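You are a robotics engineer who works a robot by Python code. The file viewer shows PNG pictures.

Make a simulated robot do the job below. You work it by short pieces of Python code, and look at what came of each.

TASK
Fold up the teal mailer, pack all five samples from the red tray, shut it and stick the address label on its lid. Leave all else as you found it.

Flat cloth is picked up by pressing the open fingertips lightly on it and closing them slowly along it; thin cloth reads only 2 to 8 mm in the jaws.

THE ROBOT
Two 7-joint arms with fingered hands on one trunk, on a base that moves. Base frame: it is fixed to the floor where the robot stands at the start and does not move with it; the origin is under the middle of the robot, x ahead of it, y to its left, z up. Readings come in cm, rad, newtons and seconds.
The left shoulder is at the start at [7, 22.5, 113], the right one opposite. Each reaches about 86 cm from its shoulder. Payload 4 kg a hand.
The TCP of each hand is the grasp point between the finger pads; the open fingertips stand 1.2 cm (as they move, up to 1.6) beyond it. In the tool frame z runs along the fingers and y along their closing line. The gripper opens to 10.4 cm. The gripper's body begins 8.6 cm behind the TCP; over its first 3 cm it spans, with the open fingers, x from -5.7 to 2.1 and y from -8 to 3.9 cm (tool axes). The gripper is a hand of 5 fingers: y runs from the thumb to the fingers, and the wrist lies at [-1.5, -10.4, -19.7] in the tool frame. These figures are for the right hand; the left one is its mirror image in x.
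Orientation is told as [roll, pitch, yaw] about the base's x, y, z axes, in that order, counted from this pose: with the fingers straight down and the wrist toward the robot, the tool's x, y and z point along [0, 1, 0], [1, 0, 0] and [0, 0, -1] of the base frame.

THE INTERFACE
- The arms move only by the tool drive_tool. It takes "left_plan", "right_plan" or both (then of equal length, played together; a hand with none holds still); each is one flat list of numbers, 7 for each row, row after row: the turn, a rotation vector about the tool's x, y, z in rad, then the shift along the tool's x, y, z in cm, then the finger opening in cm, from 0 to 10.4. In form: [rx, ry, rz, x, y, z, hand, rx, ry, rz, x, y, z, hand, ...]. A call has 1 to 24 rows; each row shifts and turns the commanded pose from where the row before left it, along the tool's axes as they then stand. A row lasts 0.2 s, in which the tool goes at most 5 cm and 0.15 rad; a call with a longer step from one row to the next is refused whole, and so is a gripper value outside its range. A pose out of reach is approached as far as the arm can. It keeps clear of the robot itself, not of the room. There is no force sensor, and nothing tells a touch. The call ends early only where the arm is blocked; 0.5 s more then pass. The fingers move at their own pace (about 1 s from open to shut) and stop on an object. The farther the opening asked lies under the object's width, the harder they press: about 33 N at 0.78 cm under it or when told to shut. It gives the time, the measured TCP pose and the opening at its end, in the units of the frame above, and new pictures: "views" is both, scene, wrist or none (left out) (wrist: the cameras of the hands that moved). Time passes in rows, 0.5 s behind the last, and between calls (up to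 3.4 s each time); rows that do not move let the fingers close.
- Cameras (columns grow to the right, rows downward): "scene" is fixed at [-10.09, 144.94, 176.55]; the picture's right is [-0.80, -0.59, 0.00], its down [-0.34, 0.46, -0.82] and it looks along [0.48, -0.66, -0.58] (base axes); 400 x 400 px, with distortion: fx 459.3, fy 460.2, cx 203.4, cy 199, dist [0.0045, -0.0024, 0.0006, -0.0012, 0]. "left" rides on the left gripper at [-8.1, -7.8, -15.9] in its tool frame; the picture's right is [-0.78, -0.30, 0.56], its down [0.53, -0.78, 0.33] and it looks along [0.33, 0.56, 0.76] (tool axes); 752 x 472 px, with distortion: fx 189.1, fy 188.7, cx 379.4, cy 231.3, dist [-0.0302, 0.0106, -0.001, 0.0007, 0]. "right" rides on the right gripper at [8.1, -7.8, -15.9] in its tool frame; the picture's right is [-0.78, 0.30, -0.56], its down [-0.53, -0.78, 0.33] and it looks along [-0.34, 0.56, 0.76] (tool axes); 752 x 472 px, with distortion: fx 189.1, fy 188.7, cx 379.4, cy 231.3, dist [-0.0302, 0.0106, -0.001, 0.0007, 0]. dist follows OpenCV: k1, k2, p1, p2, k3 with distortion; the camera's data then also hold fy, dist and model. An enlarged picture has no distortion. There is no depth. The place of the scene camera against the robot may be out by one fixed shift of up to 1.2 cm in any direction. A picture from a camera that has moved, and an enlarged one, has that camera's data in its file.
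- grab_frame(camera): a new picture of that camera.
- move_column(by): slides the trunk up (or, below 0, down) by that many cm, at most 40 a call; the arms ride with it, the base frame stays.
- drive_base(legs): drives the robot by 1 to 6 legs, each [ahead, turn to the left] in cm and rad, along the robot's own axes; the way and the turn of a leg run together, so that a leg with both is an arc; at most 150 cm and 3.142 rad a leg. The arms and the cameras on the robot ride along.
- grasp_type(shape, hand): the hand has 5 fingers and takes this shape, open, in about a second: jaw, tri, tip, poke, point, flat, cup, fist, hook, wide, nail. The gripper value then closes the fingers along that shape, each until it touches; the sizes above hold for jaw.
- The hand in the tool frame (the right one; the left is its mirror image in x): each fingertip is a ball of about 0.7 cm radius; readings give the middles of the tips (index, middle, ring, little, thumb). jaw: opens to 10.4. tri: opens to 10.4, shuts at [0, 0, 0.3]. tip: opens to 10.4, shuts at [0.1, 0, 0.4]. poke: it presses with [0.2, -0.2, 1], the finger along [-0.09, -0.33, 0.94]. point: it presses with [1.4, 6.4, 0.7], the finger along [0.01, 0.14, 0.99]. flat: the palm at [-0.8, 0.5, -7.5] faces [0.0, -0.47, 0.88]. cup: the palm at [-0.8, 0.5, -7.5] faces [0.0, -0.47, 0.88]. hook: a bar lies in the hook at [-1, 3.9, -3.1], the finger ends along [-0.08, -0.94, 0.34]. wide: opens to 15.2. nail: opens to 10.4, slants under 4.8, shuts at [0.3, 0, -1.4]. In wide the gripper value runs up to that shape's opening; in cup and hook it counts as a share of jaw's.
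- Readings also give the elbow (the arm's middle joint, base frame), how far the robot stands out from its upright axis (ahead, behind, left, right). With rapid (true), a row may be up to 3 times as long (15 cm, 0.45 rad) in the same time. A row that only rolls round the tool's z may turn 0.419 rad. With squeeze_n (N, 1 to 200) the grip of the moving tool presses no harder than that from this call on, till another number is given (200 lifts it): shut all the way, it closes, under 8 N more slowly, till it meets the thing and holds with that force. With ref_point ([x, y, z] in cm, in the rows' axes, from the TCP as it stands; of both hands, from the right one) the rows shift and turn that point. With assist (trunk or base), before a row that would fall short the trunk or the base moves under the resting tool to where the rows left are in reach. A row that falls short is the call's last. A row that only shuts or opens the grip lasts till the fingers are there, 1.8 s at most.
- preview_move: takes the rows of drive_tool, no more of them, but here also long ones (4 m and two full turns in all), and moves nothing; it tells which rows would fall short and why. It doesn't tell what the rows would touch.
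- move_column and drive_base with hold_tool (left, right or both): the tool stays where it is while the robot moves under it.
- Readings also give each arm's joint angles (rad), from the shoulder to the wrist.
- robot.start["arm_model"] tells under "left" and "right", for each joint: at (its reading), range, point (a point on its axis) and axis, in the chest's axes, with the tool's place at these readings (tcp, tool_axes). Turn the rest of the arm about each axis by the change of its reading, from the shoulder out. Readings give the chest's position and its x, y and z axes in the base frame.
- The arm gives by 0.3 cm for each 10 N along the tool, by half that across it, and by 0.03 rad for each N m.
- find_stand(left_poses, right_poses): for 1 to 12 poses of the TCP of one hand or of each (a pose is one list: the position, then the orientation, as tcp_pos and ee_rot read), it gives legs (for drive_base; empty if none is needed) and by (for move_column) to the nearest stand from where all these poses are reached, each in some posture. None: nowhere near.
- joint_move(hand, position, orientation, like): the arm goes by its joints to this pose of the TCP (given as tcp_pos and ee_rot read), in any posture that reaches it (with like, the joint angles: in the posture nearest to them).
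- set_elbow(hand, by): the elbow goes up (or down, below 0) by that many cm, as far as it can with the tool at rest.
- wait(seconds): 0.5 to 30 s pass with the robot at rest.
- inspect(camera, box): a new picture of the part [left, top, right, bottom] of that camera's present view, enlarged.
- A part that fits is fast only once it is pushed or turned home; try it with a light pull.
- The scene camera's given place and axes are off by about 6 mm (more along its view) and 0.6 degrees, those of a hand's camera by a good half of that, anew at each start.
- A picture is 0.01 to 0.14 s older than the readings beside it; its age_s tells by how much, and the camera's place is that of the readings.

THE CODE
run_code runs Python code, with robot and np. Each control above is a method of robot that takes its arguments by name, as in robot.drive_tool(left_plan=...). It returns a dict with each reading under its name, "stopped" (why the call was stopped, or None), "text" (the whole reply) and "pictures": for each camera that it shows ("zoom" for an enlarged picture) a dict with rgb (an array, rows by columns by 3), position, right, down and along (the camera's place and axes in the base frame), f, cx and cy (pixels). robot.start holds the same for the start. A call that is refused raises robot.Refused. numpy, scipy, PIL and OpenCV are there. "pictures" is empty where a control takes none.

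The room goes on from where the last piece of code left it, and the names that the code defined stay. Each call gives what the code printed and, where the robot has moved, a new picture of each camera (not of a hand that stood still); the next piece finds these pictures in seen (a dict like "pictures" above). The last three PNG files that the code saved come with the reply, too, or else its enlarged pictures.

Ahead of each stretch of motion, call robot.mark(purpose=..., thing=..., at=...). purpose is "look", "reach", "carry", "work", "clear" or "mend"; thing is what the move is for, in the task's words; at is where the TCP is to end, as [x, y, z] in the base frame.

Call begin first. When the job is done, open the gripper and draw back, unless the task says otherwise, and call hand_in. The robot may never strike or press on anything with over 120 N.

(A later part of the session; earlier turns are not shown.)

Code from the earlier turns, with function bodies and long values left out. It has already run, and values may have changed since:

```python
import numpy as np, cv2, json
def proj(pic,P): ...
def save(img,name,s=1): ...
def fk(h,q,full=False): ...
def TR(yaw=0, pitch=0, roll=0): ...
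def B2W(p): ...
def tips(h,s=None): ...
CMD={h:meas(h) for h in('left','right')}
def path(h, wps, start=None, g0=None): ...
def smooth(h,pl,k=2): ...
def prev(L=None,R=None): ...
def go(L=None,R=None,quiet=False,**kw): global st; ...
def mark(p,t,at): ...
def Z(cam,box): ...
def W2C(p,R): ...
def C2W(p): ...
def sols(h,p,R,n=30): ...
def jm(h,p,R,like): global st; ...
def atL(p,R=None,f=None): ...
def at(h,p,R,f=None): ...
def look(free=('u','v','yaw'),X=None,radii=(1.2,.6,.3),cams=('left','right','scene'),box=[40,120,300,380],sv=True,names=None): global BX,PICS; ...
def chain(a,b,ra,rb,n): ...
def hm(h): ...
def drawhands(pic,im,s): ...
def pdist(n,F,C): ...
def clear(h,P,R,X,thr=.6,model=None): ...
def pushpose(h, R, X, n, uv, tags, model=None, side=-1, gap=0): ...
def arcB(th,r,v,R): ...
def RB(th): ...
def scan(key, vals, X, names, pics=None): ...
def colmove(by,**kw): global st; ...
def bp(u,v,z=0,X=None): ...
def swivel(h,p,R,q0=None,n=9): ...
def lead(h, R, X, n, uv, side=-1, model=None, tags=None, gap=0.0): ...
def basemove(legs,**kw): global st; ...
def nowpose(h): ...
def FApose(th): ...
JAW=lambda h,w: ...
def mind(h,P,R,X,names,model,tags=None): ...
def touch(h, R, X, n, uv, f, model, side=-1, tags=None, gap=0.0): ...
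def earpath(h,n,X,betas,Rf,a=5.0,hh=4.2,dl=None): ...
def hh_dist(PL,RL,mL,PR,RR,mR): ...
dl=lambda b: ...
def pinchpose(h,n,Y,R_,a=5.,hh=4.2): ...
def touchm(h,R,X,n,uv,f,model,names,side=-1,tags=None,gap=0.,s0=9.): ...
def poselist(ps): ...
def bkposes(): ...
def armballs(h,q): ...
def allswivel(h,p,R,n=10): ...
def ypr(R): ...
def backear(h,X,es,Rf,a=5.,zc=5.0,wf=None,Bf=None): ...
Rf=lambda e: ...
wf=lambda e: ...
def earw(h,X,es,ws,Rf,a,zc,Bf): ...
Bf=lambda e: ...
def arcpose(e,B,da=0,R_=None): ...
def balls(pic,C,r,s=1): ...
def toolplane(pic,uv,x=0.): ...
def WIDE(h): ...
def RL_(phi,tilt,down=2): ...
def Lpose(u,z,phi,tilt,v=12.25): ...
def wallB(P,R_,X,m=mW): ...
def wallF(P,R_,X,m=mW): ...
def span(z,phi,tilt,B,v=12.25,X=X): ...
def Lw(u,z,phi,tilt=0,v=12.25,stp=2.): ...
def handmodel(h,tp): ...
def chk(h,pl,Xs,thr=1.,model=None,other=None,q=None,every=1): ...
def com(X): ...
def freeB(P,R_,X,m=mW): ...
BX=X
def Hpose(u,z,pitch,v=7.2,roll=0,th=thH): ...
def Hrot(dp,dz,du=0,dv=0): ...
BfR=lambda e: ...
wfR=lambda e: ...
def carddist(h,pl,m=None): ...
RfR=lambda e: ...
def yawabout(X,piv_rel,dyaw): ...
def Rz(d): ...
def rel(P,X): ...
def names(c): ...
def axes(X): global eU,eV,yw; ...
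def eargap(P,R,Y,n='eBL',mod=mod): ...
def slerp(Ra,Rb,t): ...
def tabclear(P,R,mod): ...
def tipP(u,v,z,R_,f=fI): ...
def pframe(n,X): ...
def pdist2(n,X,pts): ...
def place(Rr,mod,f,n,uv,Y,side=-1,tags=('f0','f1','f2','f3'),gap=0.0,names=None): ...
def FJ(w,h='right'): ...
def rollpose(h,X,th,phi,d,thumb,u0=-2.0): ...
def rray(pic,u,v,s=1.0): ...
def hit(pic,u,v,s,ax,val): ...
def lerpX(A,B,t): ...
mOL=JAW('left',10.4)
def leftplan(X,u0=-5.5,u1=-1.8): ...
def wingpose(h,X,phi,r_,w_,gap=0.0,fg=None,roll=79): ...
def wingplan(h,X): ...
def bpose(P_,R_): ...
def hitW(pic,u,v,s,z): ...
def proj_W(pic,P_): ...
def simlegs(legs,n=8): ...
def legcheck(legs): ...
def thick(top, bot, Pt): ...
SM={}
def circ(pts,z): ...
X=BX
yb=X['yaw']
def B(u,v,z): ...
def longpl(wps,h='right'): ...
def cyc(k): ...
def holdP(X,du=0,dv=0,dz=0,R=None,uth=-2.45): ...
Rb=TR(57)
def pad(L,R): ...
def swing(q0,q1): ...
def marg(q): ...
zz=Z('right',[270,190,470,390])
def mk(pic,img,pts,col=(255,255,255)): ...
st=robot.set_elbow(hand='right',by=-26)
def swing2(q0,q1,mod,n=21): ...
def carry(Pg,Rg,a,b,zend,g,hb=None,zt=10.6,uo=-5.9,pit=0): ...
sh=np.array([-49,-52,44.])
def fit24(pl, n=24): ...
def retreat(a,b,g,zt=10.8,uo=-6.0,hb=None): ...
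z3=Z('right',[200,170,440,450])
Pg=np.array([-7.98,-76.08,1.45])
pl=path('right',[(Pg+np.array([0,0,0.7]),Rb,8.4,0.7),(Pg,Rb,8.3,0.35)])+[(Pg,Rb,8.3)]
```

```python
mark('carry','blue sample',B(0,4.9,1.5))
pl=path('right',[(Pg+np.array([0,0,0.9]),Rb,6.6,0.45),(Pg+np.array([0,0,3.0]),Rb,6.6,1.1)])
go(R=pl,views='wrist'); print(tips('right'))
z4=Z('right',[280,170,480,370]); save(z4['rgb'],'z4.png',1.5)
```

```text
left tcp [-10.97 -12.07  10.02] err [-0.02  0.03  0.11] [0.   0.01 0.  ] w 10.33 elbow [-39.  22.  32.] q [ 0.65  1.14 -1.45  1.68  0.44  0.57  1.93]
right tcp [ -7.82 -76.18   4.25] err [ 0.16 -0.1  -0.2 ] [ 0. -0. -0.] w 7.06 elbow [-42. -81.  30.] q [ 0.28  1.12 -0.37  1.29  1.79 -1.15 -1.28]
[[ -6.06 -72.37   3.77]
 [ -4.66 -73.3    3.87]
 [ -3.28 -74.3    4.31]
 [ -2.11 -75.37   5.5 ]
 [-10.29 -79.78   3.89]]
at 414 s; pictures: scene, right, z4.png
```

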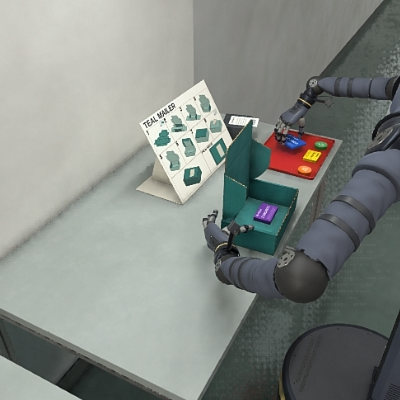

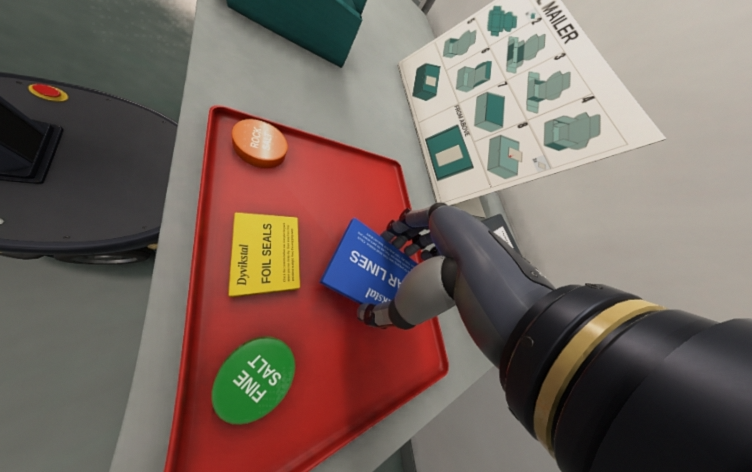

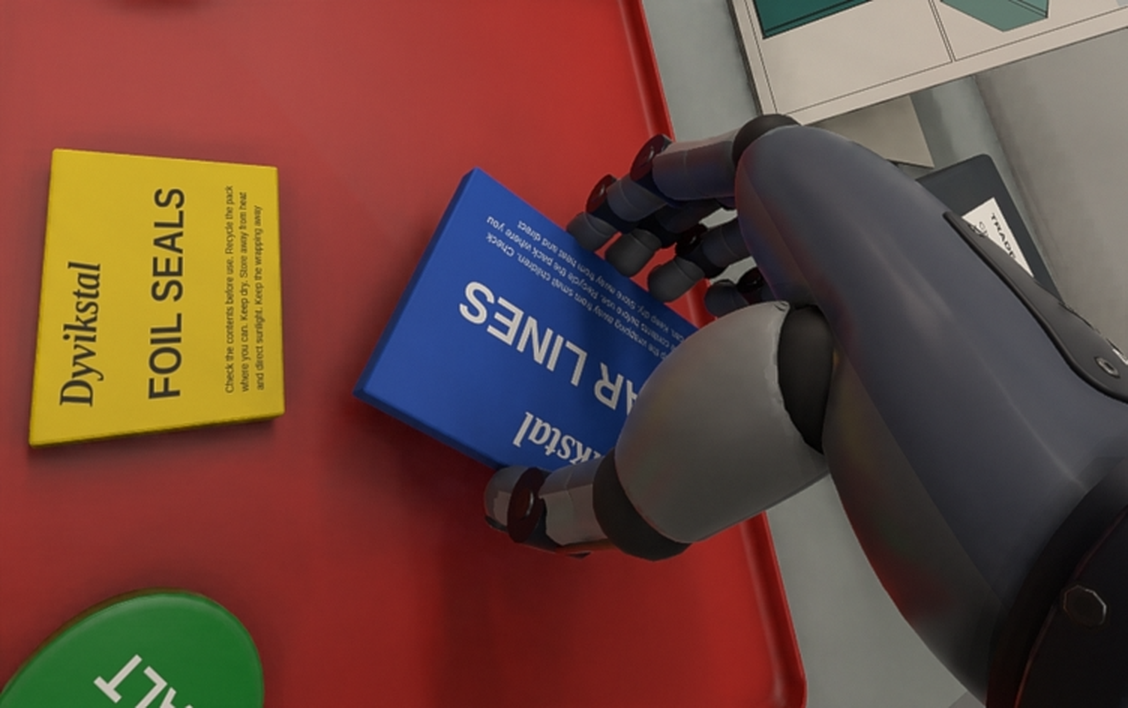

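```python
def mind(P,R,mod,names=('wR',)):
    pts=P+mod[0]@R.T
    return min((np.abs(pdist2(n,X,pts)[0] if isinstance(pdist2(n,X,pts),tuple) else pdist2(n,X,pts))-mod[1]).min() for n in names)
m72=JAW('right',7.2)
o=pdist2('wR',X,np.zeros((2,3))); print(type(o), o)
print(B2W(st['chest position']))
for V in (-18,-16,-14,-12,-10,-8,-6,-4):
    row=[]
    for hd in (0,12,25):
        R=TR(yb+hd)
        for U in np.arange(0,-9,-0.25):
            if mind(B(U,V,10.6),R,m72)-0.14>=1.3: break
        row.append((hd,U,round(np.linalg.norm(B(U,V,10.6)+R@np.array([-1.5,-10.4,-19.7])-sh),1)))
    print(V,row)
```

```text
<class 'tuple'> (array([38.35, 38.35]), array([[ 7.85, -2.98, 36.63],
       [ 7.85, -2.98, 36.63]]))
[-55.68 -29.33  43.99]
-18 [(0, np.float64(0.0), np.float64(28.7)), (12, np.float64(0.0), np.float64(28.9)), (25, np.float64(0.0), np.float64(29.7))]
-16 [(0, np.float64(0.0), np.float64(29.1)), (12, np.float64(0.0), np.float64(29.1)), (25, np.float64(-4.0), np.float64(26.3))]
-14 [(0, np.float64(-4.75), np.float64(25.8)), (12, np.float64(-5.25), np.float64(25.1)), (25, np.float64(-6.25), np.float64(24.7))]
-12 [(0, np.float64(-6.0), np.float64(25.6)), (12, np.float64(-6.5), np.float64(24.8)), (25, np.float64(-6.5), np.float64(25.0))]
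-10 [(0, np.float64(-6.5), np.float64(26.1)), (12, np.float64(-6.5), np.float64(25.5)), (25, np.float64(-6.5), np.float64(25.6))]
-8 [(0, np.float64(-6.0), np.float64(27.5)), (12, np.float64(-6.0), np.float64(26.8)), (25, np.float64(-6.0), np.float64(26.7))]
-6 [(0, np.float64(-4.75), np.float64(29.4)), (12, np.float64(-4.75), np.float64(28.7)), (25, np.float64(-3.5), np.float64(29.4))]
-4 [(0, np.float64(0.0), np.float64(33.9)), (12, np.float64(0.0), np.float64(33.2)), (25, np.float64(0.0), np.float64(33.0))]
at 414 s; pictures: none, as the robot has not moved
```

```python
Rq=TR(yb); g=6.6
P0=CMD['right'][0]; rP=rel(P0,X); print(rP)
w=[(B(2.5,-35,8.3),TR(yb+30),g,4.0),(B(-2.5,-20.5,10.3),TR(yb+4),g,4.0),(B(-6.6,-13.5,10.7),Rq,g,4.1),(B(-6.4,-7.0,10.7),Rq,g,3.4),(B(-3.2,0.5,10.7),Rq,g,4.1),(B(-0.2,4.6,9.3),Rq,g,3),(B(-0.2,5.1,2.8),Rq,g,2.2),(B(-0.2,5.1,1.62),Rq,g,0.6)]
pl=smooth('right',path('right',w),1); print(len(pl)); pl=fit24(pl)
def objclear(p,R,half,zoff):
    c=[p+R@np.array([-0.2+a*half[0],b*half[1],zoff]) for a in np.linspace(-1,1,9) for b in np.linspace(-1,1,7)]
    return {n:round(float(np.abs(pdist2(n,X,np.array(c))[0]).min()),1) for n in ('F','oR','iR','wR','iL','B','lid') if np.abs(pdist2(n,X,np.array(c))[0]).min()<1.7}
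PLc,RLc=CMD['left']
for p,R,g_ in pl: 
    print(rel(p,X),round(np.linalg.norm(p+R@np.array([-1.5,-10.4,-19.7])-sh),1),clear('right',p,R,X,1.6,m72),objclear(p,R,(5.25,3.7),1.25),hh_dist(PLc,RLc,mOL,p,R,m72))
r=prev(R=pl)
```

```text
[  4.66 -50.27   4.45]
21
[  4.12 -46.45   5.41] 49.3  {} f0-f0 53.2
[  3.58 -42.63   6.38] 45.3  {} f0-f0 49.7
[  3.04 -38.82   7.34] 41.3  {} f0-f0 46.2
[  2.32 -35.05   8.18] 37.6  {} f0-f0 42.9
[  1.25 -31.38   8.8 ] 34.0  {} f0-f0 39.8
[ -0.   -27.75   9.3 ] 30.8  {} f0-f0 36.9
[ -1.25 -24.13   9.8 ] 28.2  {} f0-f0 34.1
[ -2.7  -20.53  10.23] 26.3  {} th-cam 31.0
[ -4.55 -17.    10.5 ] 25.1  {'F': 1.5, 'oR': 1.4, 'iR': 1.4} th-cam 28.6
[ -6.06 -13.56  10.65] 24.9  {'F': 1.7, 'oR': 1.6, 'iR': 1.7} th-f0 25.6
[ -6.5  -10.25  10.7 ] 25.9 wR:f1^1.5 {'oR': 1.7, 'iR': 1.6} th-f0 22.3
[-6.03 -6.88 10.7 ] 28.0  {'F': 1.7, 'oR': 1.6} th-f0 18.9
[-4.8  -3.25 10.7 ] 31.0  {'F': 1.7} th-f0 15.4
[-3.23  0.07 10.52] 34.2  {} th-f0 12.2
[-1.7   2.55 10.  ] 37.1  {} th-f0 10.2
[-0.57  4.13  8.93] 39.3  {} f0-f0 8.3
[-0.2   4.77  7.13] 40.6  {} f0-f0 7.4
[-0.2   4.93  4.97] 41.7  {'iL': 1.5} th-palm 7.4
[-0.2   5.06  3.19] 42.7  {'iL': 1.3} th-palm 6.7
[-0.2   5.1   2.21] 43.2 base:f0^0.7 table:f0 0.8 {'iL': 1.3} th-palm 6.4
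[-0.2   5.1   1.62] 43.5 base:f0^0.1 table:f0 0.3 {'iL': 1.2} th-palm 6.3
n 21 k 1 every row is in reach
right fingertips at the last pose, as now bent (base frame): [[46.1, 49.6, 87.1], [46.5, 47.9, 87.1], [46.7, 46.2, 87.5], [46.9, 44.7, 88.7], [38.0, 47.4, 87.2]]
at 414 s; pictures: scene
```

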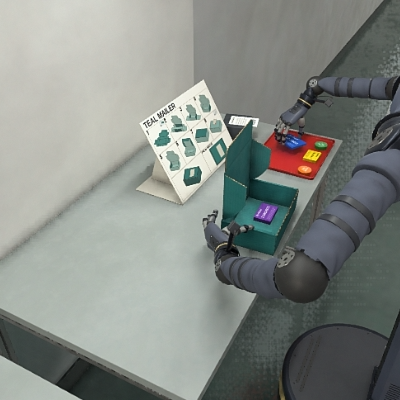

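```python
mark('carry','blue sample',pl[-1][0])
go(R=pl,views='both'); print([rel(t,X) for t in tips('right')])
```

```text
left tcp [-11.   -12.04  10.03] err [-0.04  0.06  0.12] [-0.  0.  0.] w 10.33 elbow [-39.  22.  32.] q [ 0.65  1.14 -1.45  1.68  0.44  0.57  1.93]
right tcp [-15.39 -20.9    1.81] err [0.13 0.12 0.19] [-0. -0. -0.] w 7.0 elbow [-37. -51.  13.] q [ 0.32  0.02 -1.11  1.79 -0.27 -1.61  1.04]
[array([4.09, 5.81, 1.33]), array([4.07, 4.06, 1.4 ]), array([3.82, 2.56, 1.9 ]), array([3.73, 0.86, 3.06]), array([-4.37,  5.15,  1.51])]
at 418 s; pictures: scene, right
```

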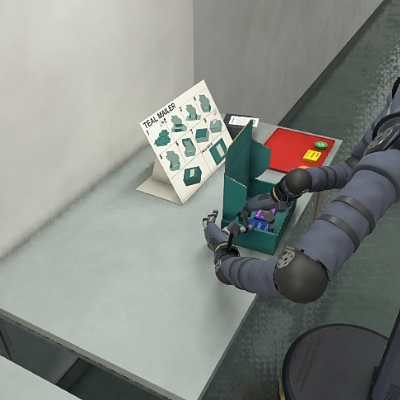

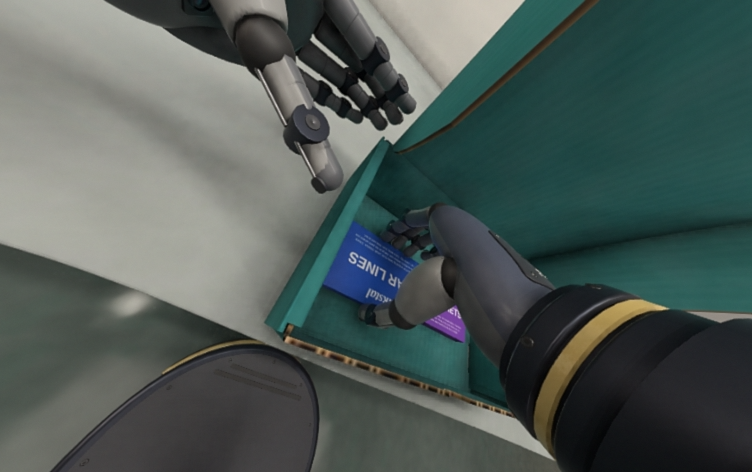

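```python
z5=Z('right',[340,100,460,190]); save(z5['rgb'],'z5.png',1.6)
z6=Z('right',[240,130,440,360]); save(z6['rgb'],'z6.png',1.6)
X2=look(free=('u','v','yaw','oL','wL','lid','B','F'),box=[190,100,340,270],sv=False)
print({k:round(float(v),2) for k,v in BX.items()})
```

```text
{'u': (-15.12, ''), 'v': (-25.95, ''), 'yaw': (3.12, ''), 'oL': (92.16, 62), 'wL': (91.92, 75), 'lid': (3.2, 120), 'B': (87.63, 24), 'F': (89.32, 99)} med 0.054
{'F': 89.32, 'B': 87.63, 'lid': 3.2, 'tuck': 0.02, 'eFL': 90.0, 'eBL': 90.0, 'oL': 92.16, 'sL': 90.0, 'iL': 86.0, 'wL': 91.92, 'eFR': 90.0, 'eBR': 90.0, 'oR': 92.0, 'sR': 90.0, 'iR': 86.0, 'wR': 89.12, 'u': -15.12, 'v': -25.95, 'yaw': 3.12, 'dz': 0.0, 'tp': 0.0, 'tr': 0.0}
at 418 s; pictures: z5.png, z6.png
```

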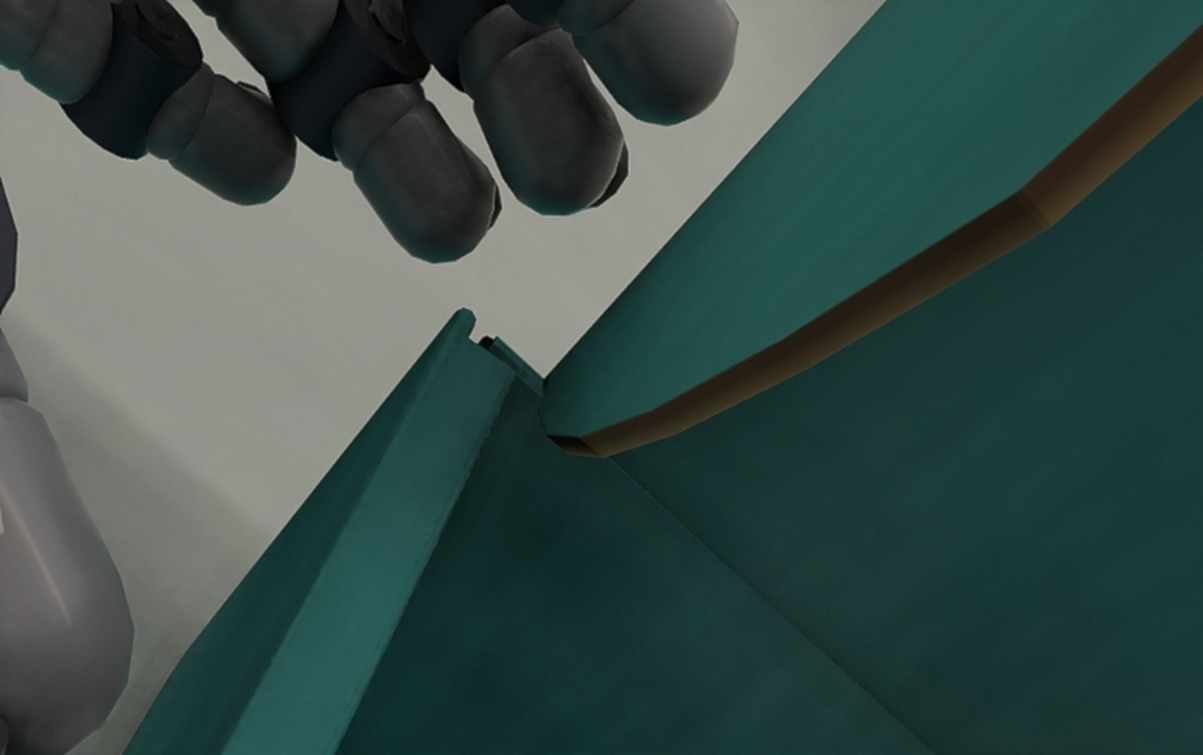

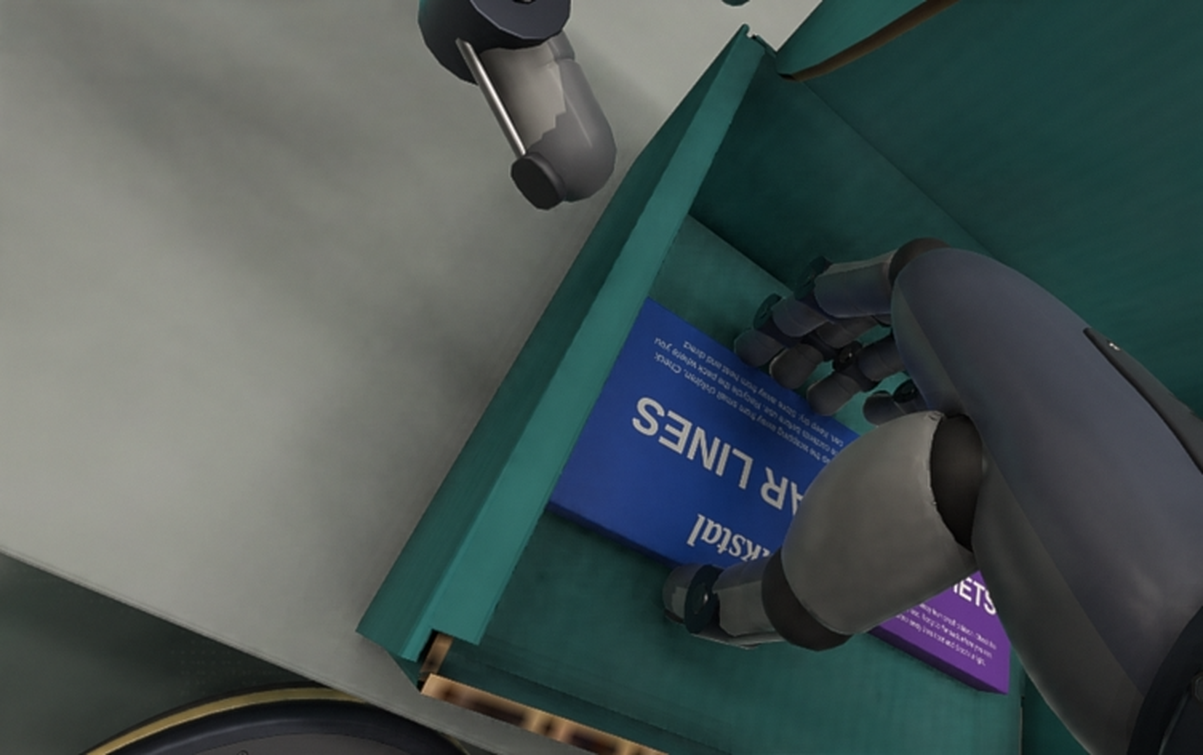

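```python
X=BX; yb=X['yaw']
for u in (318,328,338,350,365,400): print(u,hitW(z3,u,200,2,1.3),hitW(z3,u,200,2,0.42))
print('yellow',[hitW(z3,u,v,2,1.4) for u,v in ((466,131),(688,152),(694,395),(441,427))])
def circ2(pic,pts,s,z):
    Q=np.array([hitW(pic,u,v,s,z)[:2] for u,v in pts])
    A=np.c_[2*Q,np.ones(len(Q))]; r=np.linalg.lstsq(A,(Q**2).sum(1),rcond=None)[0]
    return r[:2],np.sqrt(r[2]+r[:2]@r[:2])
print('green',circ2(z3,[(374,790),(470,895),(676,670),(590,578),(600,825),(430,665)],2,1.65))
print('orange',circ2(zz,[(223,365),(270,431),(350,330),(300,281),(330,398),(240,315)],1,1.65))
for uv in ((150,440),(160,440),(170,440),(200,330),(210,332),(218,335),(250,215),(258,218),(266,222)): print(uv,hitW(zz,uv[0],uv[1],1,1.3))
crop=z3['rgb'][40:160,140:260]; save(crop,'c1.png',7)
```

```text
318 [-22.95 -71.43   1.3 ] [-23.12 -71.12   0.42]
328 [-22.8  -71.43   1.3 ] [-22.95 -71.12   0.42]
338 [-22.64 -71.42   1.3 ] [-22.79 -71.11   0.42]
350 [-22.45 -71.42   1.3 ] [-22.59 -71.11   0.42]
365 [-22.21 -71.41   1.3 ] [-22.33 -71.1    0.42]
400 [-21.62 -71.39   1.3 ] [-21.72 -71.08   0.42]
yellow [array([-20.49, -69.59,   1.4 ]), array([-15.33, -69.75,   1.4 ]), array([-15.55, -76.67,   1.4 ]), array([-20.67, -76.55,   1.4 ])]
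green (array([-18.83, -82.53]), np.float64(2.4597227339851875))
orange (array([-18.66, -61.12]), np.float64(2.4818317039741085))
(150, 440) [-21.87 -57.48   1.3 ]
(160, 440) [-21.84 -57.77   1.3 ]
(170, 440) [-21.81 -58.07   1.3 ]
(200, 330) [-18.7  -57.66   1.3 ]
(210, 332) [-18.69 -58.02   1.3 ]
(218, 335) [-18.72 -58.33   1.3 ]
(250, 215) [-14.45 -57.81   1.3 ]
(258, 218) [-14.46 -58.16   1.3 ]
(266, 222) [-14.5  -58.53   1.3 ]
at 418 s; pictures: c1.png
```

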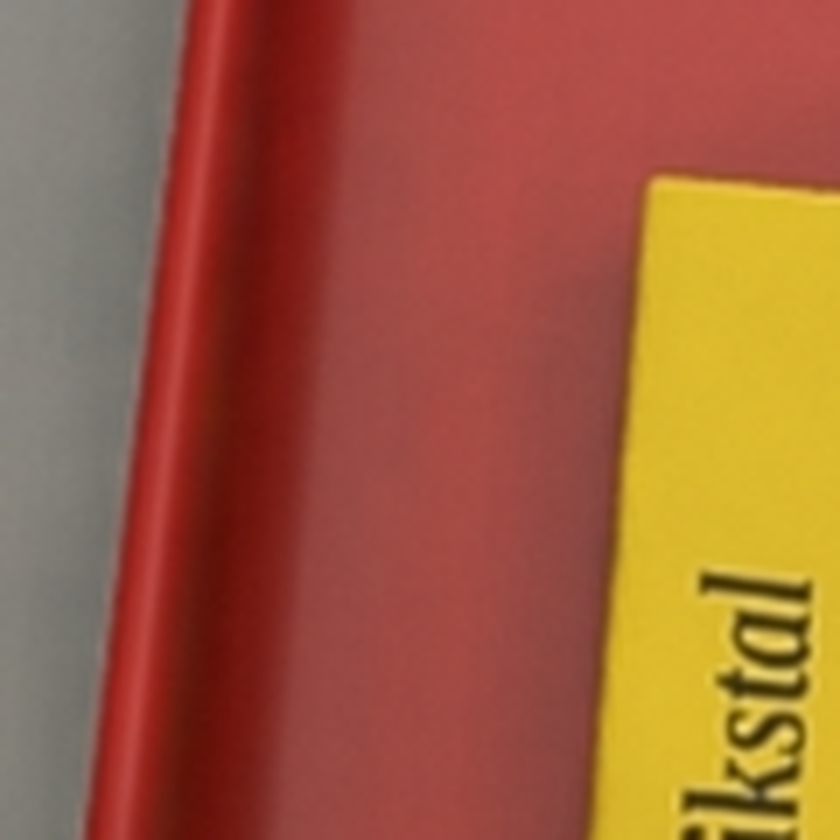

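```python
P0,R0_=CMD['right']; Rq=TR(yb)
mark('clear','blue sample',B(-1,4.6,10.5))
P1=P0+np.array([0,0,-0.1])
go(R=[(P1,R0_,6.6),(P1,R0_,7.9),(P1,R0_,7.9)],quiet=True)
Ry=TR(88.5); Py=np.array([-18.3,-73.13,3.3])
g=7.9
w=[(B(-0.2,4.9,6.5),Rq,g,2.5),(B(-0.6,4.0,10.3),Rq,7.4,3.9),(B(-3.2,0.0,11),Rq,6.8,4.9),(B(-6.3,-7.0,11),Rq,6.6,4.0),(B(-6.5,-13.5,10.8),Rq,6.6,3.5),(B(-3.0,-21,10.4),TR(yb+10),6.8,4.2),(Py+np.array([0.3,3.0,3.6]),TR(80),8.0,4.5),(Py,Ry,8.0,2.4)]
pl=smooth('right',path('right',w),1); print(len(pl)); pl=fit24(pl)
for p,R,g_ in pl[:14]: 
    print(rel(p,X),round(np.linalg.norm(p+R@np.array([-1.5,-10.4,-19.7])-sh),1),clear('right',p,R,X,1.6,JAW('right',g_)))
r=prev(R=pl)
if 'every row' in r['text']:
    mark('reach','yellow sample',[Py[0],Py[1],1.75])
    go(R=pl,views='both'); print(tips('right'))
```

```text
22
[-0.17  4.92  4.01] 42.2 
[-0.24  4.79  6.35] 41.0 
[-0.4   4.45  8.4 ] 39.8 
[-1.2   3.11 10.  ] 37.8 
[-2.94  0.13 10.82] 34.4 
[-4.75 -3.5  11.  ] 30.8 
[-5.94 -6.94 10.97] 28.0 
[ -6.4  -10.25  10.9 ] 26.0 wR:f1^1.6
[ -6.04 -13.62  10.78] 24.8 
[ -4.75 -17.25  10.6 ] 24.9 
[ -3.5  -20.7   10.35] 25.9 
[ -3.25 -23.55  10.01] 27.0 
[ -3.51 -26.1    9.62] 28.3 
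[ -3.76 -28.65   9.23] 30.1 
n 22 k 1 every row is in reach
right fingertips at the last pose, as now bent (base frame): [[46.6, 0.6, 88.8], [48.3, 0.9, 88.8], [49.8, 0.8, 89.2], [51.5, 1.1, 90.5], [48.5, -8.4, 88.9]]
left tcp [-11.   -12.06  10.02] err [-0.04  0.04  0.11] [0. 0. 0.] w 10.33 elbow [-39.  22.  32.] q [ 0.65  1.14 -1.45  1.68  0.44  0.56  1.93]
right tcp [-18.31 -73.     3.08] err [-0.01  0.13 -0.22] [ 0. -0.  0.] w 7.99 elbow [-46. -83.  35.] q [ 0.09  1.3  -0.46  1.5   2.01 -1.22 -1.74]
[[-18.85 -68.27   2.79]
 [-17.05 -68.31   2.66]
 [-15.38 -68.4    3.08]
 [-14.01 -68.42   4.55]
 [-18.47 -77.86   2.73]]
at 425 s; pictures: scene, right
```

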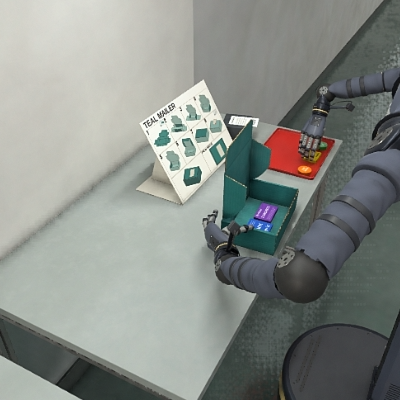

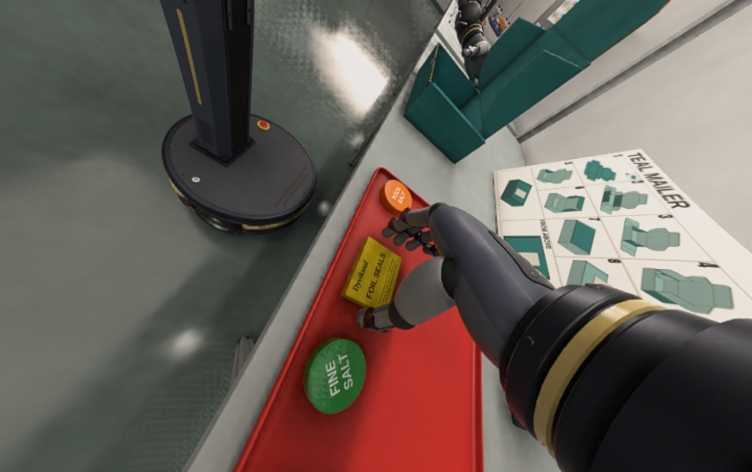

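```python
Pg=np.array([-18.25,-73.2,1.75])
mark('reach','yellow sample',Pg)
pl=path('right',[(Pg,Ry,8.0,0.55)])+[(Pg,Ry,8.0),(Pg,Ry,6.2),(Pg,Ry,6.2)]
go(R=pl,squeeze_n=9,views='wrist'); print(tips('right'))
```

```text
left tcp [-10.98 -12.07  10.01] err [-0.03  0.03  0.1 ] [0. 0. 0.] w 10.33 elbow [-39.  22.  32.] q [ 0.65  1.14 -1.45  1.68  0.44  0.56  1.93]
right tcp [-18.28 -73.35   1.63] err [-0.03 -0.15 -0.12] [ 0. -0. -0.] w 6.6 elbow [-46. -83.  34.] q [ 0.1   1.27 -0.47  1.46  1.99 -1.22 -1.76]
[[-18.69 -69.4    1.28]
 [-17.07 -69.34   1.23]
 [-15.33 -69.41   1.71]
 [-14.   -69.71   2.9 ]
 [-18.38 -77.34   1.32]]
at 427 s; pictures: scene, right
```

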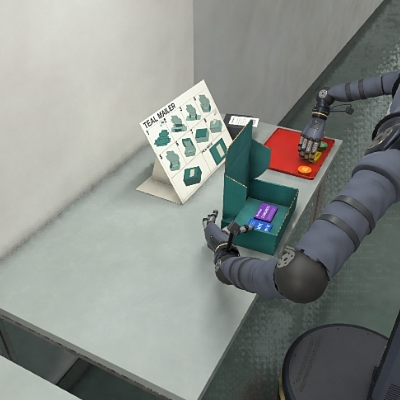

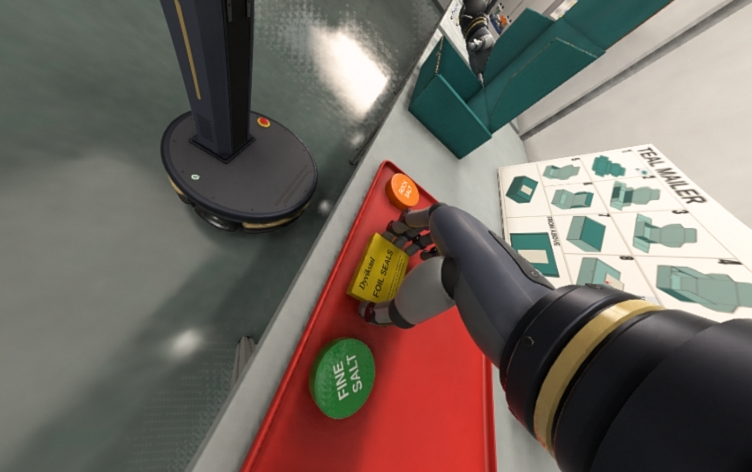

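```python
g=6.2; m67=JAW('right',6.7)
w=[(Pg+np.array([0,0,2.6]),TR(86),g,1.4),(B(-3.2,-21,10.1),TR(yb+6),g,4.0),(B(-6.4,-13.5,10.7),Rq,g,4.1),(B(-6.2,-6.8,10.7),Rq,g,3.4),(B(-3.6,-3.8,10.7),Rq,g,4),(B(-0.9,-3.8,10.2),Rq,g,2.8),(B(-0.2,-3.9,7.2),Rq,g,3.1),(B(-0.1,-4.5,3.9),Rq,g,1.8),(B(-0.1,-4.5,2.85),Rq,g,0.55)]
pl=smooth('right',path('right',w),1); print(len(pl)); pl=fit24(pl)
for p,R,g_ in pl[8:]: 
    print(rel(p,X),round(np.linalg.norm(p+R@np.array([-1.5,-10.4,-19.7])-sh),1),clear('right',p,R,X,1.6,m67),objclear(p,R,(2.6,3.5),1.25))
r=prev(R=pl)
if 'every row' in r['text']:
    mark('carry','yellow sample',pl[-1][0])
    go(R=pl,views='both'); print([rel(t,X) for t in tips('right')])
```

```text
23
[ -3.95 -28.8    8.38] 30.0  {}
[ -3.7  -26.2    8.95] 28.1  {}
[ -3.45 -23.6    9.52] 26.8  {}
[ -3.66 -20.71  10.03] 25.8  {}
[ -4.8  -17.25  10.4 ] 25.0  {}
[ -5.97 -13.6   10.62] 25.0  {'F': 1.6, 'oR': 1.5, 'iR': 1.6}
[ -6.3  -10.15  10.7 ] 26.2 wR:f1^1.4 {'oR': 1.6, 'iR': 1.6}
[-5.58 -6.89 10.7 ] 28.4  {'F': 1.7}
[-3.58 -4.55 10.57] 31.1  {}
[-1.4  -3.82  9.57] 33.5  {}
[-0.36 -3.95  7.54] 35.1  {}
[-0.15 -4.2   5.55] 36.1  {}
[-0.11 -4.43  4.18] 36.7  {}
[-0.1  -4.5   3.38] 37.2  {}
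[-0.1  -4.5   2.85] 37.5 base:f1^1.3 table:f1 1.5 {}
n 23 k 1 every row is in reach
right fingertips at the last pose, as now bent (base frame): [[48.1, 40.4, 88.3], [48.5, 38.7, 88.3], [48.8, 37.0, 88.7], [48.9, 35.6, 89.9], [40.4, 38.1, 88.4]]
left tcp [-10.99 -12.05  10.03] err [-0.03  0.05  0.12] [0. 0. 0.] w 10.33 elbow [-39.  22.  32.] q [ 0.65  1.14 -1.45  1.68  0.44  0.56  1.94]
right tcp [-15.03 -30.44   2.98] err [-0.06  0.01  0.13] [ 0. -0.  0.] w 6.43 elbow [-39. -59.  13.] q [ 0.27  0.27 -0.99  2.04 -0.16 -1.58  0.96]
[array([ 3.73, -3.88,  2.5 ]), array([ 3.75, -5.54,  2.57]), array([ 3.75, -7.36,  3.02]), array([ 3.38, -8.63,  4.12]), array([-4.3 , -4.44,  2.67])]
at 432 s; pictures: scene, right
```

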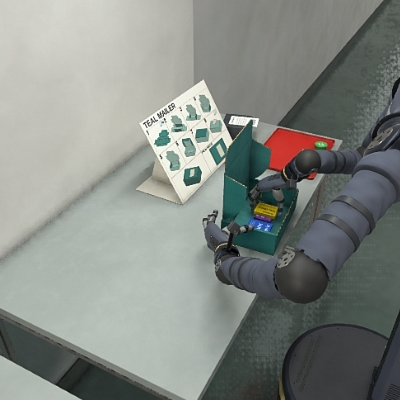

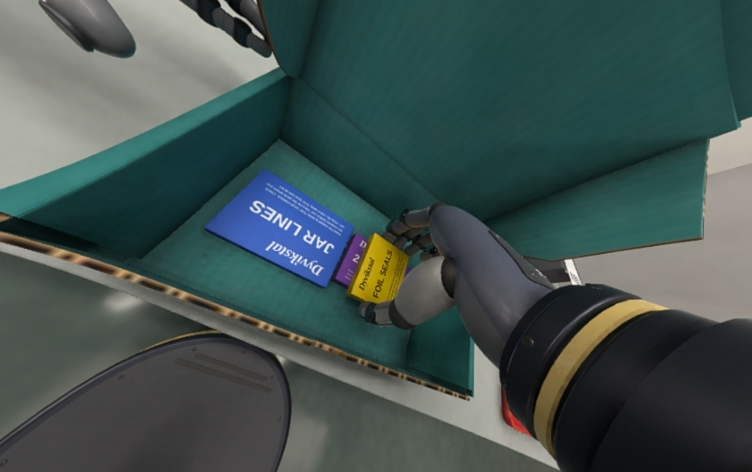

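```python
P0,R0_=CMD['right']
mark('clear','yellow sample',B(-1,-3.8,10.3))
P1=P0+np.array([0,0,-0.12])
go(R=[(P1,R0_,6.2),(P1,R0_,7.6),(P1,R0_,7.6)],quiet=True)
Rg=TR(55); Pgr=np.array([-18.83,-82.53,3.6])+Rg[:,0]*0.2
w=[(B(-0.3,-3.8,6.8),Rq,7.6,2.2),(B(-0.9,-3.6,10.2),Rq,7.0,3.5),(B(-3.8,-3.8,11),Rq,6.4,3.2),(B(-6.2,-7.0,11),Rq,6.1,4.1),(B(-6.3,-13.5,10.8),Rq,6.1,3.5),(B(-3.0,-21,10.4),TR(yb+6),6.1,4.2),(Pgr+np.array([0.3,3.0,3.4]),TR(50),6.1,4.5),(Pgr,Rg,6.1,2.3)]
pl=smooth('right',path('right',w),1); print(len(pl)); pl=fit24(pl)
for p,R,g_ in pl[:11]: 
    print(rel(p,X),round(np.linalg.norm(p+R@np.array([-1.5,-10.4,-19.7])-sh),1),clear('right',p,R,X,1.6,JAW('right',g_)))
r=prev(R=pl)
if 'every row' in r['text']:
    mark('reach','green sample',[Pgr[0],Pgr[1],1.85])
    go(R=pl,views='both'); print(tips('right'))
```

```text
19
[-0.2  -4.15  4.77] 36.5 
[-0.43 -3.84  7.14] 35.3 
[-1.47 -3.7   9.55] 33.5 
[-3.67 -4.55 10.8 ] 31.0 
[-5.61 -7.01 10.97] 28.2 
[ -6.25 -10.25  10.9 ] 26.1 wR:f1^1.5
[ -5.88 -13.62  10.78] 25.0 
[ -4.65 -17.25  10.6 ] 25.0 
[ -3.52 -21.07  10.34] 25.7 
[ -3.44 -25.02   9.98] 26.5 
[ -3.87 -29.05   9.55] 27.9 
n 19 k 1 every row is in reach
right fingertips at the last pose, as now bent (base frame): [[50.0, -8.8, 89.1], [51.5, -9.5, 89.2], [53.1, -10.2, 89.5], [54.5, -10.7, 90.9], [46.6, -17.3, 89.2]]
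left tcp [-11.   -12.18  10.07] err [-0.04 -0.08  0.16] [0.   0.01 0.  ] w 10.33 elbow [-39.  22.  32.] q [ 0.65  1.14 -1.45  1.69  0.44  0.56  1.94]
right tcp [-18.88 -82.4    3.39] err [ 0.11  0.01 -0.21] [ 0.  0. -0.] w 6.08 elbow [-35. -81.  50.] q [-1.02  2.07 -0.32  1.4   0.57  0.82  0.65]
[[-17.15 -79.03   3.02]
 [-15.79 -80.02   3.03]
 [-14.43 -80.73   3.44]
 [-13.05 -81.56   4.55]
 [-21.05 -85.51   3.07]]
at 437 s; pictures: scene, right
```

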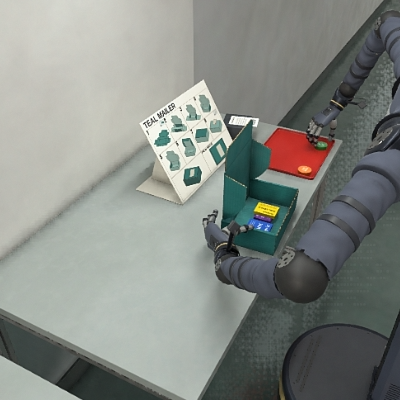

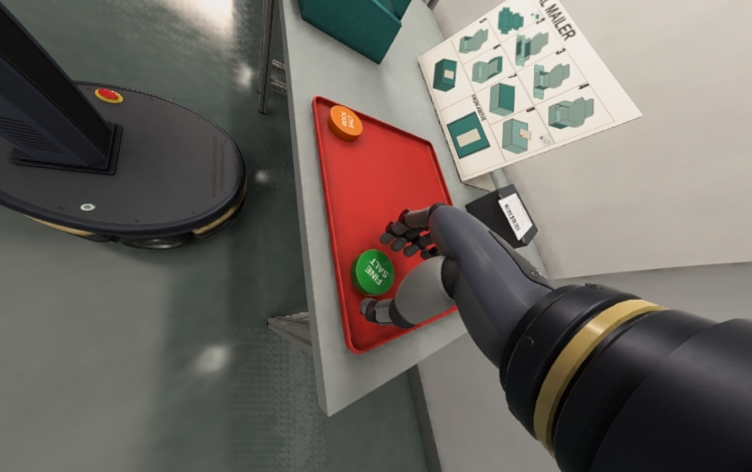

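```python
Pg=np.array([Pgr[0]-0.05,Pgr[1]-0.05,1.85]); g=3.9
def carryG(Pg,Rg,mid=None):
    w=[(Pg+np.array([0,0,2.6]),Rg,g,1.4)]+(mid or [])+[(B(-2.8,-21,10.1),TR(yb+4),g,4.3),(B(-5.8,-13.5,10.7),Rq,g,4.1),(B(-5.6,-6.8,10.7),Rq,g,3.4),(B(-2.6,1.0,10.7),TR(yb+8),g,4.2),(B(-0.2,6.9,8.8),TR(yb+15),g,3.4),(B(-0.2,7.4,3.5),TR(yb+15),g,2.7),(B(-0.2,7.4,2.45),TR(yb+15),g,0.55)]
    return w
pl=[(Pg,Rg,6.1)]+path('right',carryG(Pg,Rg),start=(Pg,Rg),g0=g)
r=prev(R=pl)
q0=np.array(st['right_joint angles'])
ss=[q for q in sols('right',np.array([Pgr[0],Pgr[1],5.0]),Rg,80) if q[1]<1.6 and q[2]<0.5]
ss.sort(key=lambda q:(q[5]>0,q[0]))
m61=JAW('right',6.1)
for q in ss[::3]:
    sw,low=swing2(q0,q,m61)
    print(q.round(2),'elb',C2W(fk('right',q,True)[2][3]).round(0),'mid',sw[[3,10,17]].round(1).tolist(),'low',low.min().round(1),low[[0,1,2,-3,-2,-1]].round(1))
```

```text
n 24 k 1 every row is in reach
right fingertips at the last pose, as now bent (base frame): [[44.7, 52.7, 88.0], [45.5, 51.2, 88.0], [46.4, 49.9, 88.4], [47.2, 48.5, 89.6], [38.3, 48.8, 88.1]]
[-0.6   1.28  0.3   1.44  2.05 -1.07 -1.47] elb [-52. -84.  35.] mid [[-12.8, -87.5, 3.6], [-13.2, -96.7, 3.8], [-18.6, -88.9, 2.5]] low -0.3 [2.1 1.9 2.  1.  2.2 3.7]
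[-0.29  0.94  0.46  1.44  1.6  -1.44 -1.37] elb [-52. -79.  25.] mid [[-12.2, -88.3, 4.0], [-12.6, -98.5, 5.3], [-18.2, -89.5, 3.3]] low 0.8 [2.1 2.  2.2 1.6 2.5 3.7]
[-0.31  0.96  0.45  1.44 -1.52  1.42  1.77] elb [-52. -79.  26.] mid [[-19.2, -79.0, 5.0], [-19.9, -76.4, 7.4], [-19.2, -80.0, 6.2]] low 2.1 [2.1 2.4 2.8 4.4 4.1 3.7]
at 437 s; pictures: scene
```

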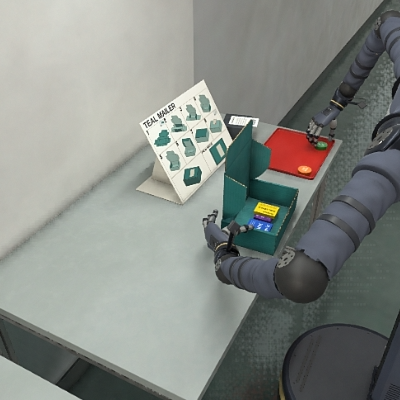

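```python
mark('reach','green sample',Pg)
pl=path('right',[(Pg,Rg,6.1,0.6)])+[(Pg,Rg,6.1),(Pg,Rg,3.9),(Pg,Rg,3.9)]
go(R=pl,squeeze_n=9,views='wrist'); print(tips('right'))
pl=smooth('right',path('right',carryG(Pg,Rg)),1); print(len(pl)); pl=fit24(pl)
m48=JAW('right',4.8)
for p,R,g_ in pl[9:]: 
    print(rel(p,X),round(np.linalg.norm(p+R@np.array([-1.5,-10.4,-19.7])-sh),1),clear('right',p,R,X,1.6,m48),objclear(p,R,(2.5,2.5),1.35),hh_dist(PLc,RLc,mOL,p,R,m48))
r=prev(R=pl)
```

```text
left tcp [-11.01 -12.15  10.06] err [-0.05 -0.05  0.15] [0. 0. 0.] w 10.33 elbow [-39.  22.  32.] q [ 0.65  1.14 -1.45  1.69  0.44  0.56  1.94]
right tcp [-18.95 -82.5    1.7 ] err [ 0.1  -0.04 -0.15] [ 0.  0. -0.] w 4.31 elbow [-34. -81.  49.] q [-1.1   2.05 -0.25  1.37  0.57  0.81  0.64]
[[-17.78 -79.75   1.31]
 [-16.31 -80.71   1.43]
 [-15.35 -82.13   1.65]
 [-13.99 -82.83   2.91]
 [-20.65 -84.91   1.4 ]]
23
[ -3.27 -24.91   9.47] 26.8  {} th-cam 35.0
[ -3.29 -21.04  10.02] 26.0  {} th-cam 31.3
[ -4.3  -17.25  10.4 ] 25.4  {} th-cam 28.5
[ -5.4  -13.6   10.62] 25.4  {'F': 1.5, 'oR': 1.5, 'iR': 1.5} th-f0 25.4
[ -5.7  -10.15  10.7 ] 26.6 wR:f1^1.3 {'F': 1.6, 'oR': 1.5, 'iR': 1.5} th-f0 22.0
[-5.25 -6.66 10.7 ] 28.6  {'F': 1.6} th-f0 18.5
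[-4.1 -2.9 10.7] 31.4  {} th-f0 14.6
[-2.67  0.76 10.46] 34.4  {} th-f0 10.8
[-1.4   3.95  9.75] 37.3  {} th-f0 7.8
[-0.5   6.23  8.38] 39.7  {} th-f0 6.0
[-0.2   7.15  6.15] 41.4 wL:f0^1.4 {'iL': 1.5} th-f0 5.2
[-0.2   7.34  4.03] 42.5 sL:f0^1.6 iL:f0v1.5 wL:f0^1.5 {'iL': 1.2} th-palm 4.4
[-0.2   7.4   2.97] 43.0 base:f0^1.4 sL:f0^1.5 iL:f0v1.4 table:f0 1.6 {'iL': 1.2} th-palm 3.9
[-0.2   7.4   2.45] 43.3 base:f0^0.9 sL:f0v1.6 iL:f0v1.4 table:f0 1.1 {'iL': 1.1} th-palm 3.8
n 23 k 1 every row is in reach
right fingertips at the last pose, as now bent (base frame): [[44.0, 52.4, 88.0], [44.9, 50.9, 88.1], [45.1, 49.2, 88.4], [45.9, 48.0, 89.6], [39.1, 49.2, 88.1]]
at 440 s; pictures: scene, right
```

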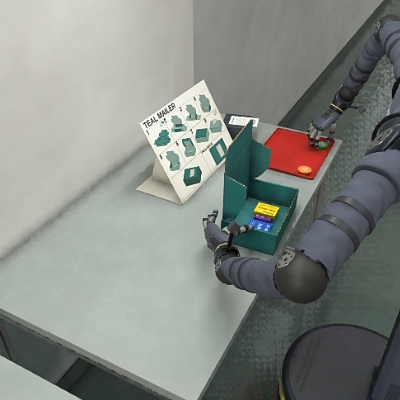

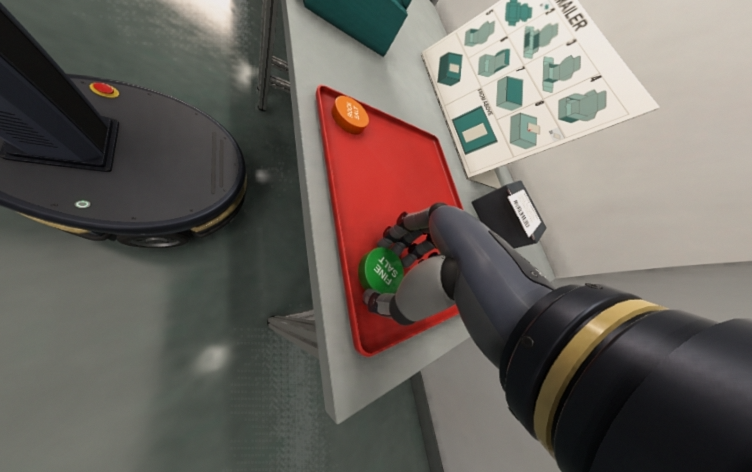

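```python
Re=TR(yb+6)
w=[(Pg+np.array([0,0,2.6]),Rg,g,1.4),(B(-2.8,-21,10.2),TR(yb+4),g,4.3),(B(-5.9,-13.5,10.8),Rq,g,4.1),(B(-5.7,-6.8,10.8),Rq,g,3.4),(B(-2.4,1.0,10.8),Re,g,4.3),(B(0.4,6.6,8.8),Re,g,3.4),(B(0.6,7.3,3.4),Re,g,2.8),(B(0.6,7.3,2.35),Re,g,0.55)]
pl=smooth('right',path('right',w),1); print(len(pl)); pl=fit24(pl)
for p,R,g_ in pl[16:]: 
    print(rel(p,X),clear('right',p,R,X,1.9,JAW('right',5.6)),objclear(p,R,(2.5,2.5),1.35))
r=prev(R=pl)
if 'every row' in r['text']:
    mark('carry','green sample',pl[-1][0])
    go(R=pl,views='both'); print([rel(t,X) for t in tips('right')])
```

```text
23
[-2.46  0.73 10.55]  {}
[-1.   3.8  9.8]  {}
[0.07 5.99 8.38] lid:f1^1.8 {}
[0.5  6.95 6.1 ] B:f1^1.9 lid:f1^1.4 wL:palm^1.8 {}
[0.58 7.21 3.94] B:f1^1.3 lid:f1^1.4 wL:palm^1.8 {'iL': 1.7}
[0.6  7.3  2.88] base:f1^1.3 B:f1^1.3 lid:f1^1.7 wL:f0^1.9 table:f1 1.5 {'iL': 1.6}
[0.6  7.3  2.35] base:f1^0.8 B:f1^1.2 table:f1 1.0 {'iL': 1.5}
n 23 k 1 every row is in reach
right fingertips at the last pose, as now bent (base frame): [[45.1, 52.1, 87.8], [45.7, 50.5, 87.9], [45.6, 48.8, 88.2], [46.3, 47.4, 89.4], [39.7, 49.7, 87.9]]
left tcp [-11.07 -12.05  10.14] err [-0.11  0.06  0.23] [0. 0. 0.] w 10.33 elbow [-39.  22.  32.] q [ 0.65  1.14 -1.45  1.68  0.44  0.57  1.93]
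right tcp [-14.91 -18.6    2.53] err [0.01 0.03 0.18] [ 0.01 -0.01 -0.  ] w 4.31 elbow [-36. -50.  13.] q [ 0.37 -0.01 -1.12  1.76 -0.21 -1.56  0.97]
[array([3.32, 8.25, 2.18]), array([3.74, 6.44, 2.2 ]), array([3.25, 4.86, 2.49]), array([3.61, 3.36, 3.76]), array([-2.32,  7.03,  2.21])]
at 445 s; pictures: scene, right
```

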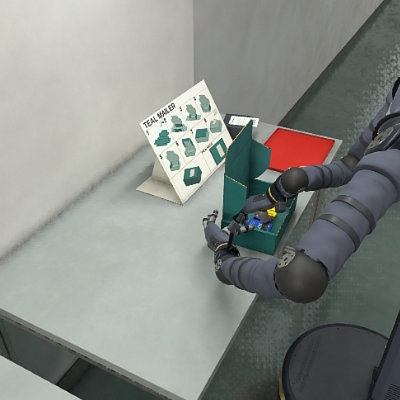

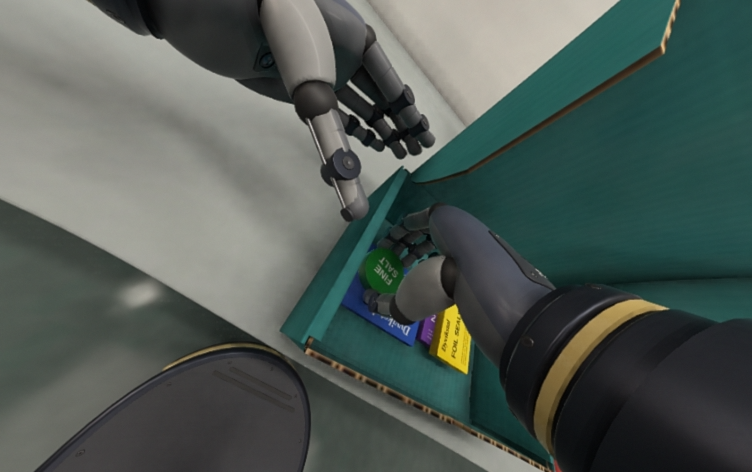

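```python
P0,R0_=CMD['right']
mark('clear','green sample',B(-0.5,6,10.3))
P1=P0+np.array([0,0,-0.17])
go(R=[(P1,R0_,3.9),(P1,R0_,5.6),(P1,R0_,5.6)],quiet=True)
Ro=TR(-33); Po=np.array([-18.66,-61.12,3.7])+Ro[:,0]*0.2+Ro[:,1]*0.15
g=5.6
w=[(B(0.4,6.9,6.6),Re,g,2.3),(B(-0.6,5.2,10.3),Re,g,4.2),(B(-3.0,0.0,11),Rq,g,3),(B(-5.9,-7.0,11),Rq,g,4.0),(B(-6.1,-13.5,10.8),Rq,g,3.5),(B(-3.0,-21,10.2),TR(yb-6),g,4.2),(Po+np.array([0.2,1.5,3.0]),TR(-30),5.9,3.5),(Po,Ro,5.9,1.8)]
pl=smooth('right',path('right',w),1); print(len(pl)); pl=fit24(pl)
for p,R,g_ in pl: 
    print(rel(p,X),round(np.linalg.norm(p+R@np.array([-1.5,-10.4,-19.7])-sh),1),clear('right',p,R,X,1.6,JAW('right',g_)))
r=prev(R=pl)
if 'every row' in r['text']:
    mark('reach','orange sample',[Po[0],Po[1],1.9])
    go(R=pl,views='both'); print(tips('right'))
    z7=Z('right',[300,200,450,360]); save(z7['rgb'],'z7.png',1.6)
```

```text
17
[0.5  7.1  4.39] 43.3 B:f1^1.4 lid:f1^1.4
[0.18 6.53 6.97] 41.6 
[-0.65  4.98  9.46] 39.1 
[-1.8   2.6  10.65] 36.5 
[-3.06 -0.23 10.91] 33.9 
[-4.45 -3.5  11.  ] 31.0 
[-5.56 -6.94 10.97] 28.2 
[ -6.   -10.25  10.9 ] 26.3 wR:f1^1.4
[ -5.69 -13.62  10.75] 25.2 
[ -4.55 -17.25  10.5 ] 25.2 
[ -3.51 -20.84  10.06] 25.8 
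[ -3.48 -24.09   9.32] 26.0 
[ -3.97 -27.18   8.45] 26.3 
[ -4.45 -30.28   7.58] 26.9 
[ -4.85 -32.78   6.54] 27.7 
[ -5.07 -34.11   5.2 ] 28.7 
[ -5.21 -34.86   3.7 ] 29.8 
n 17 k 1 every row is in reach
right fingertips at the last pose, as now bent (base frame): [[49.2, 7.3, 89.2], [48.6, 5.7, 89.2], [47.9, 4.3, 89.6], [47.5, 2.8, 90.8], [42.3, 9.7, 89.3]]
left tcp [-10.95 -12.13  10.08] err [ 0.01 -0.02  0.17] [-0.  0. -0.] w 10.33 elbow [-39.  22.  32.] q [ 0.65  1.14 -1.45  1.68  0.44  0.56  1.94]
right tcp [-18.58 -61.02   3.64] err [-0.15  0.02 -0.06] [-0.  0. -0.] w 5.89 elbow [-52. -76.  22.] q [-0.25  0.85 -0.3   2.32  0.05 -1.49  1.29]
[[-15.23 -62.52   3.23]
 [-16.11 -63.87   3.24]
 [-16.96 -65.34   3.72]
 [-17.65 -66.68   4.85]
 [-21.59 -58.96   3.28]]
at 450 s; pictures: scene, right, z7.png
```

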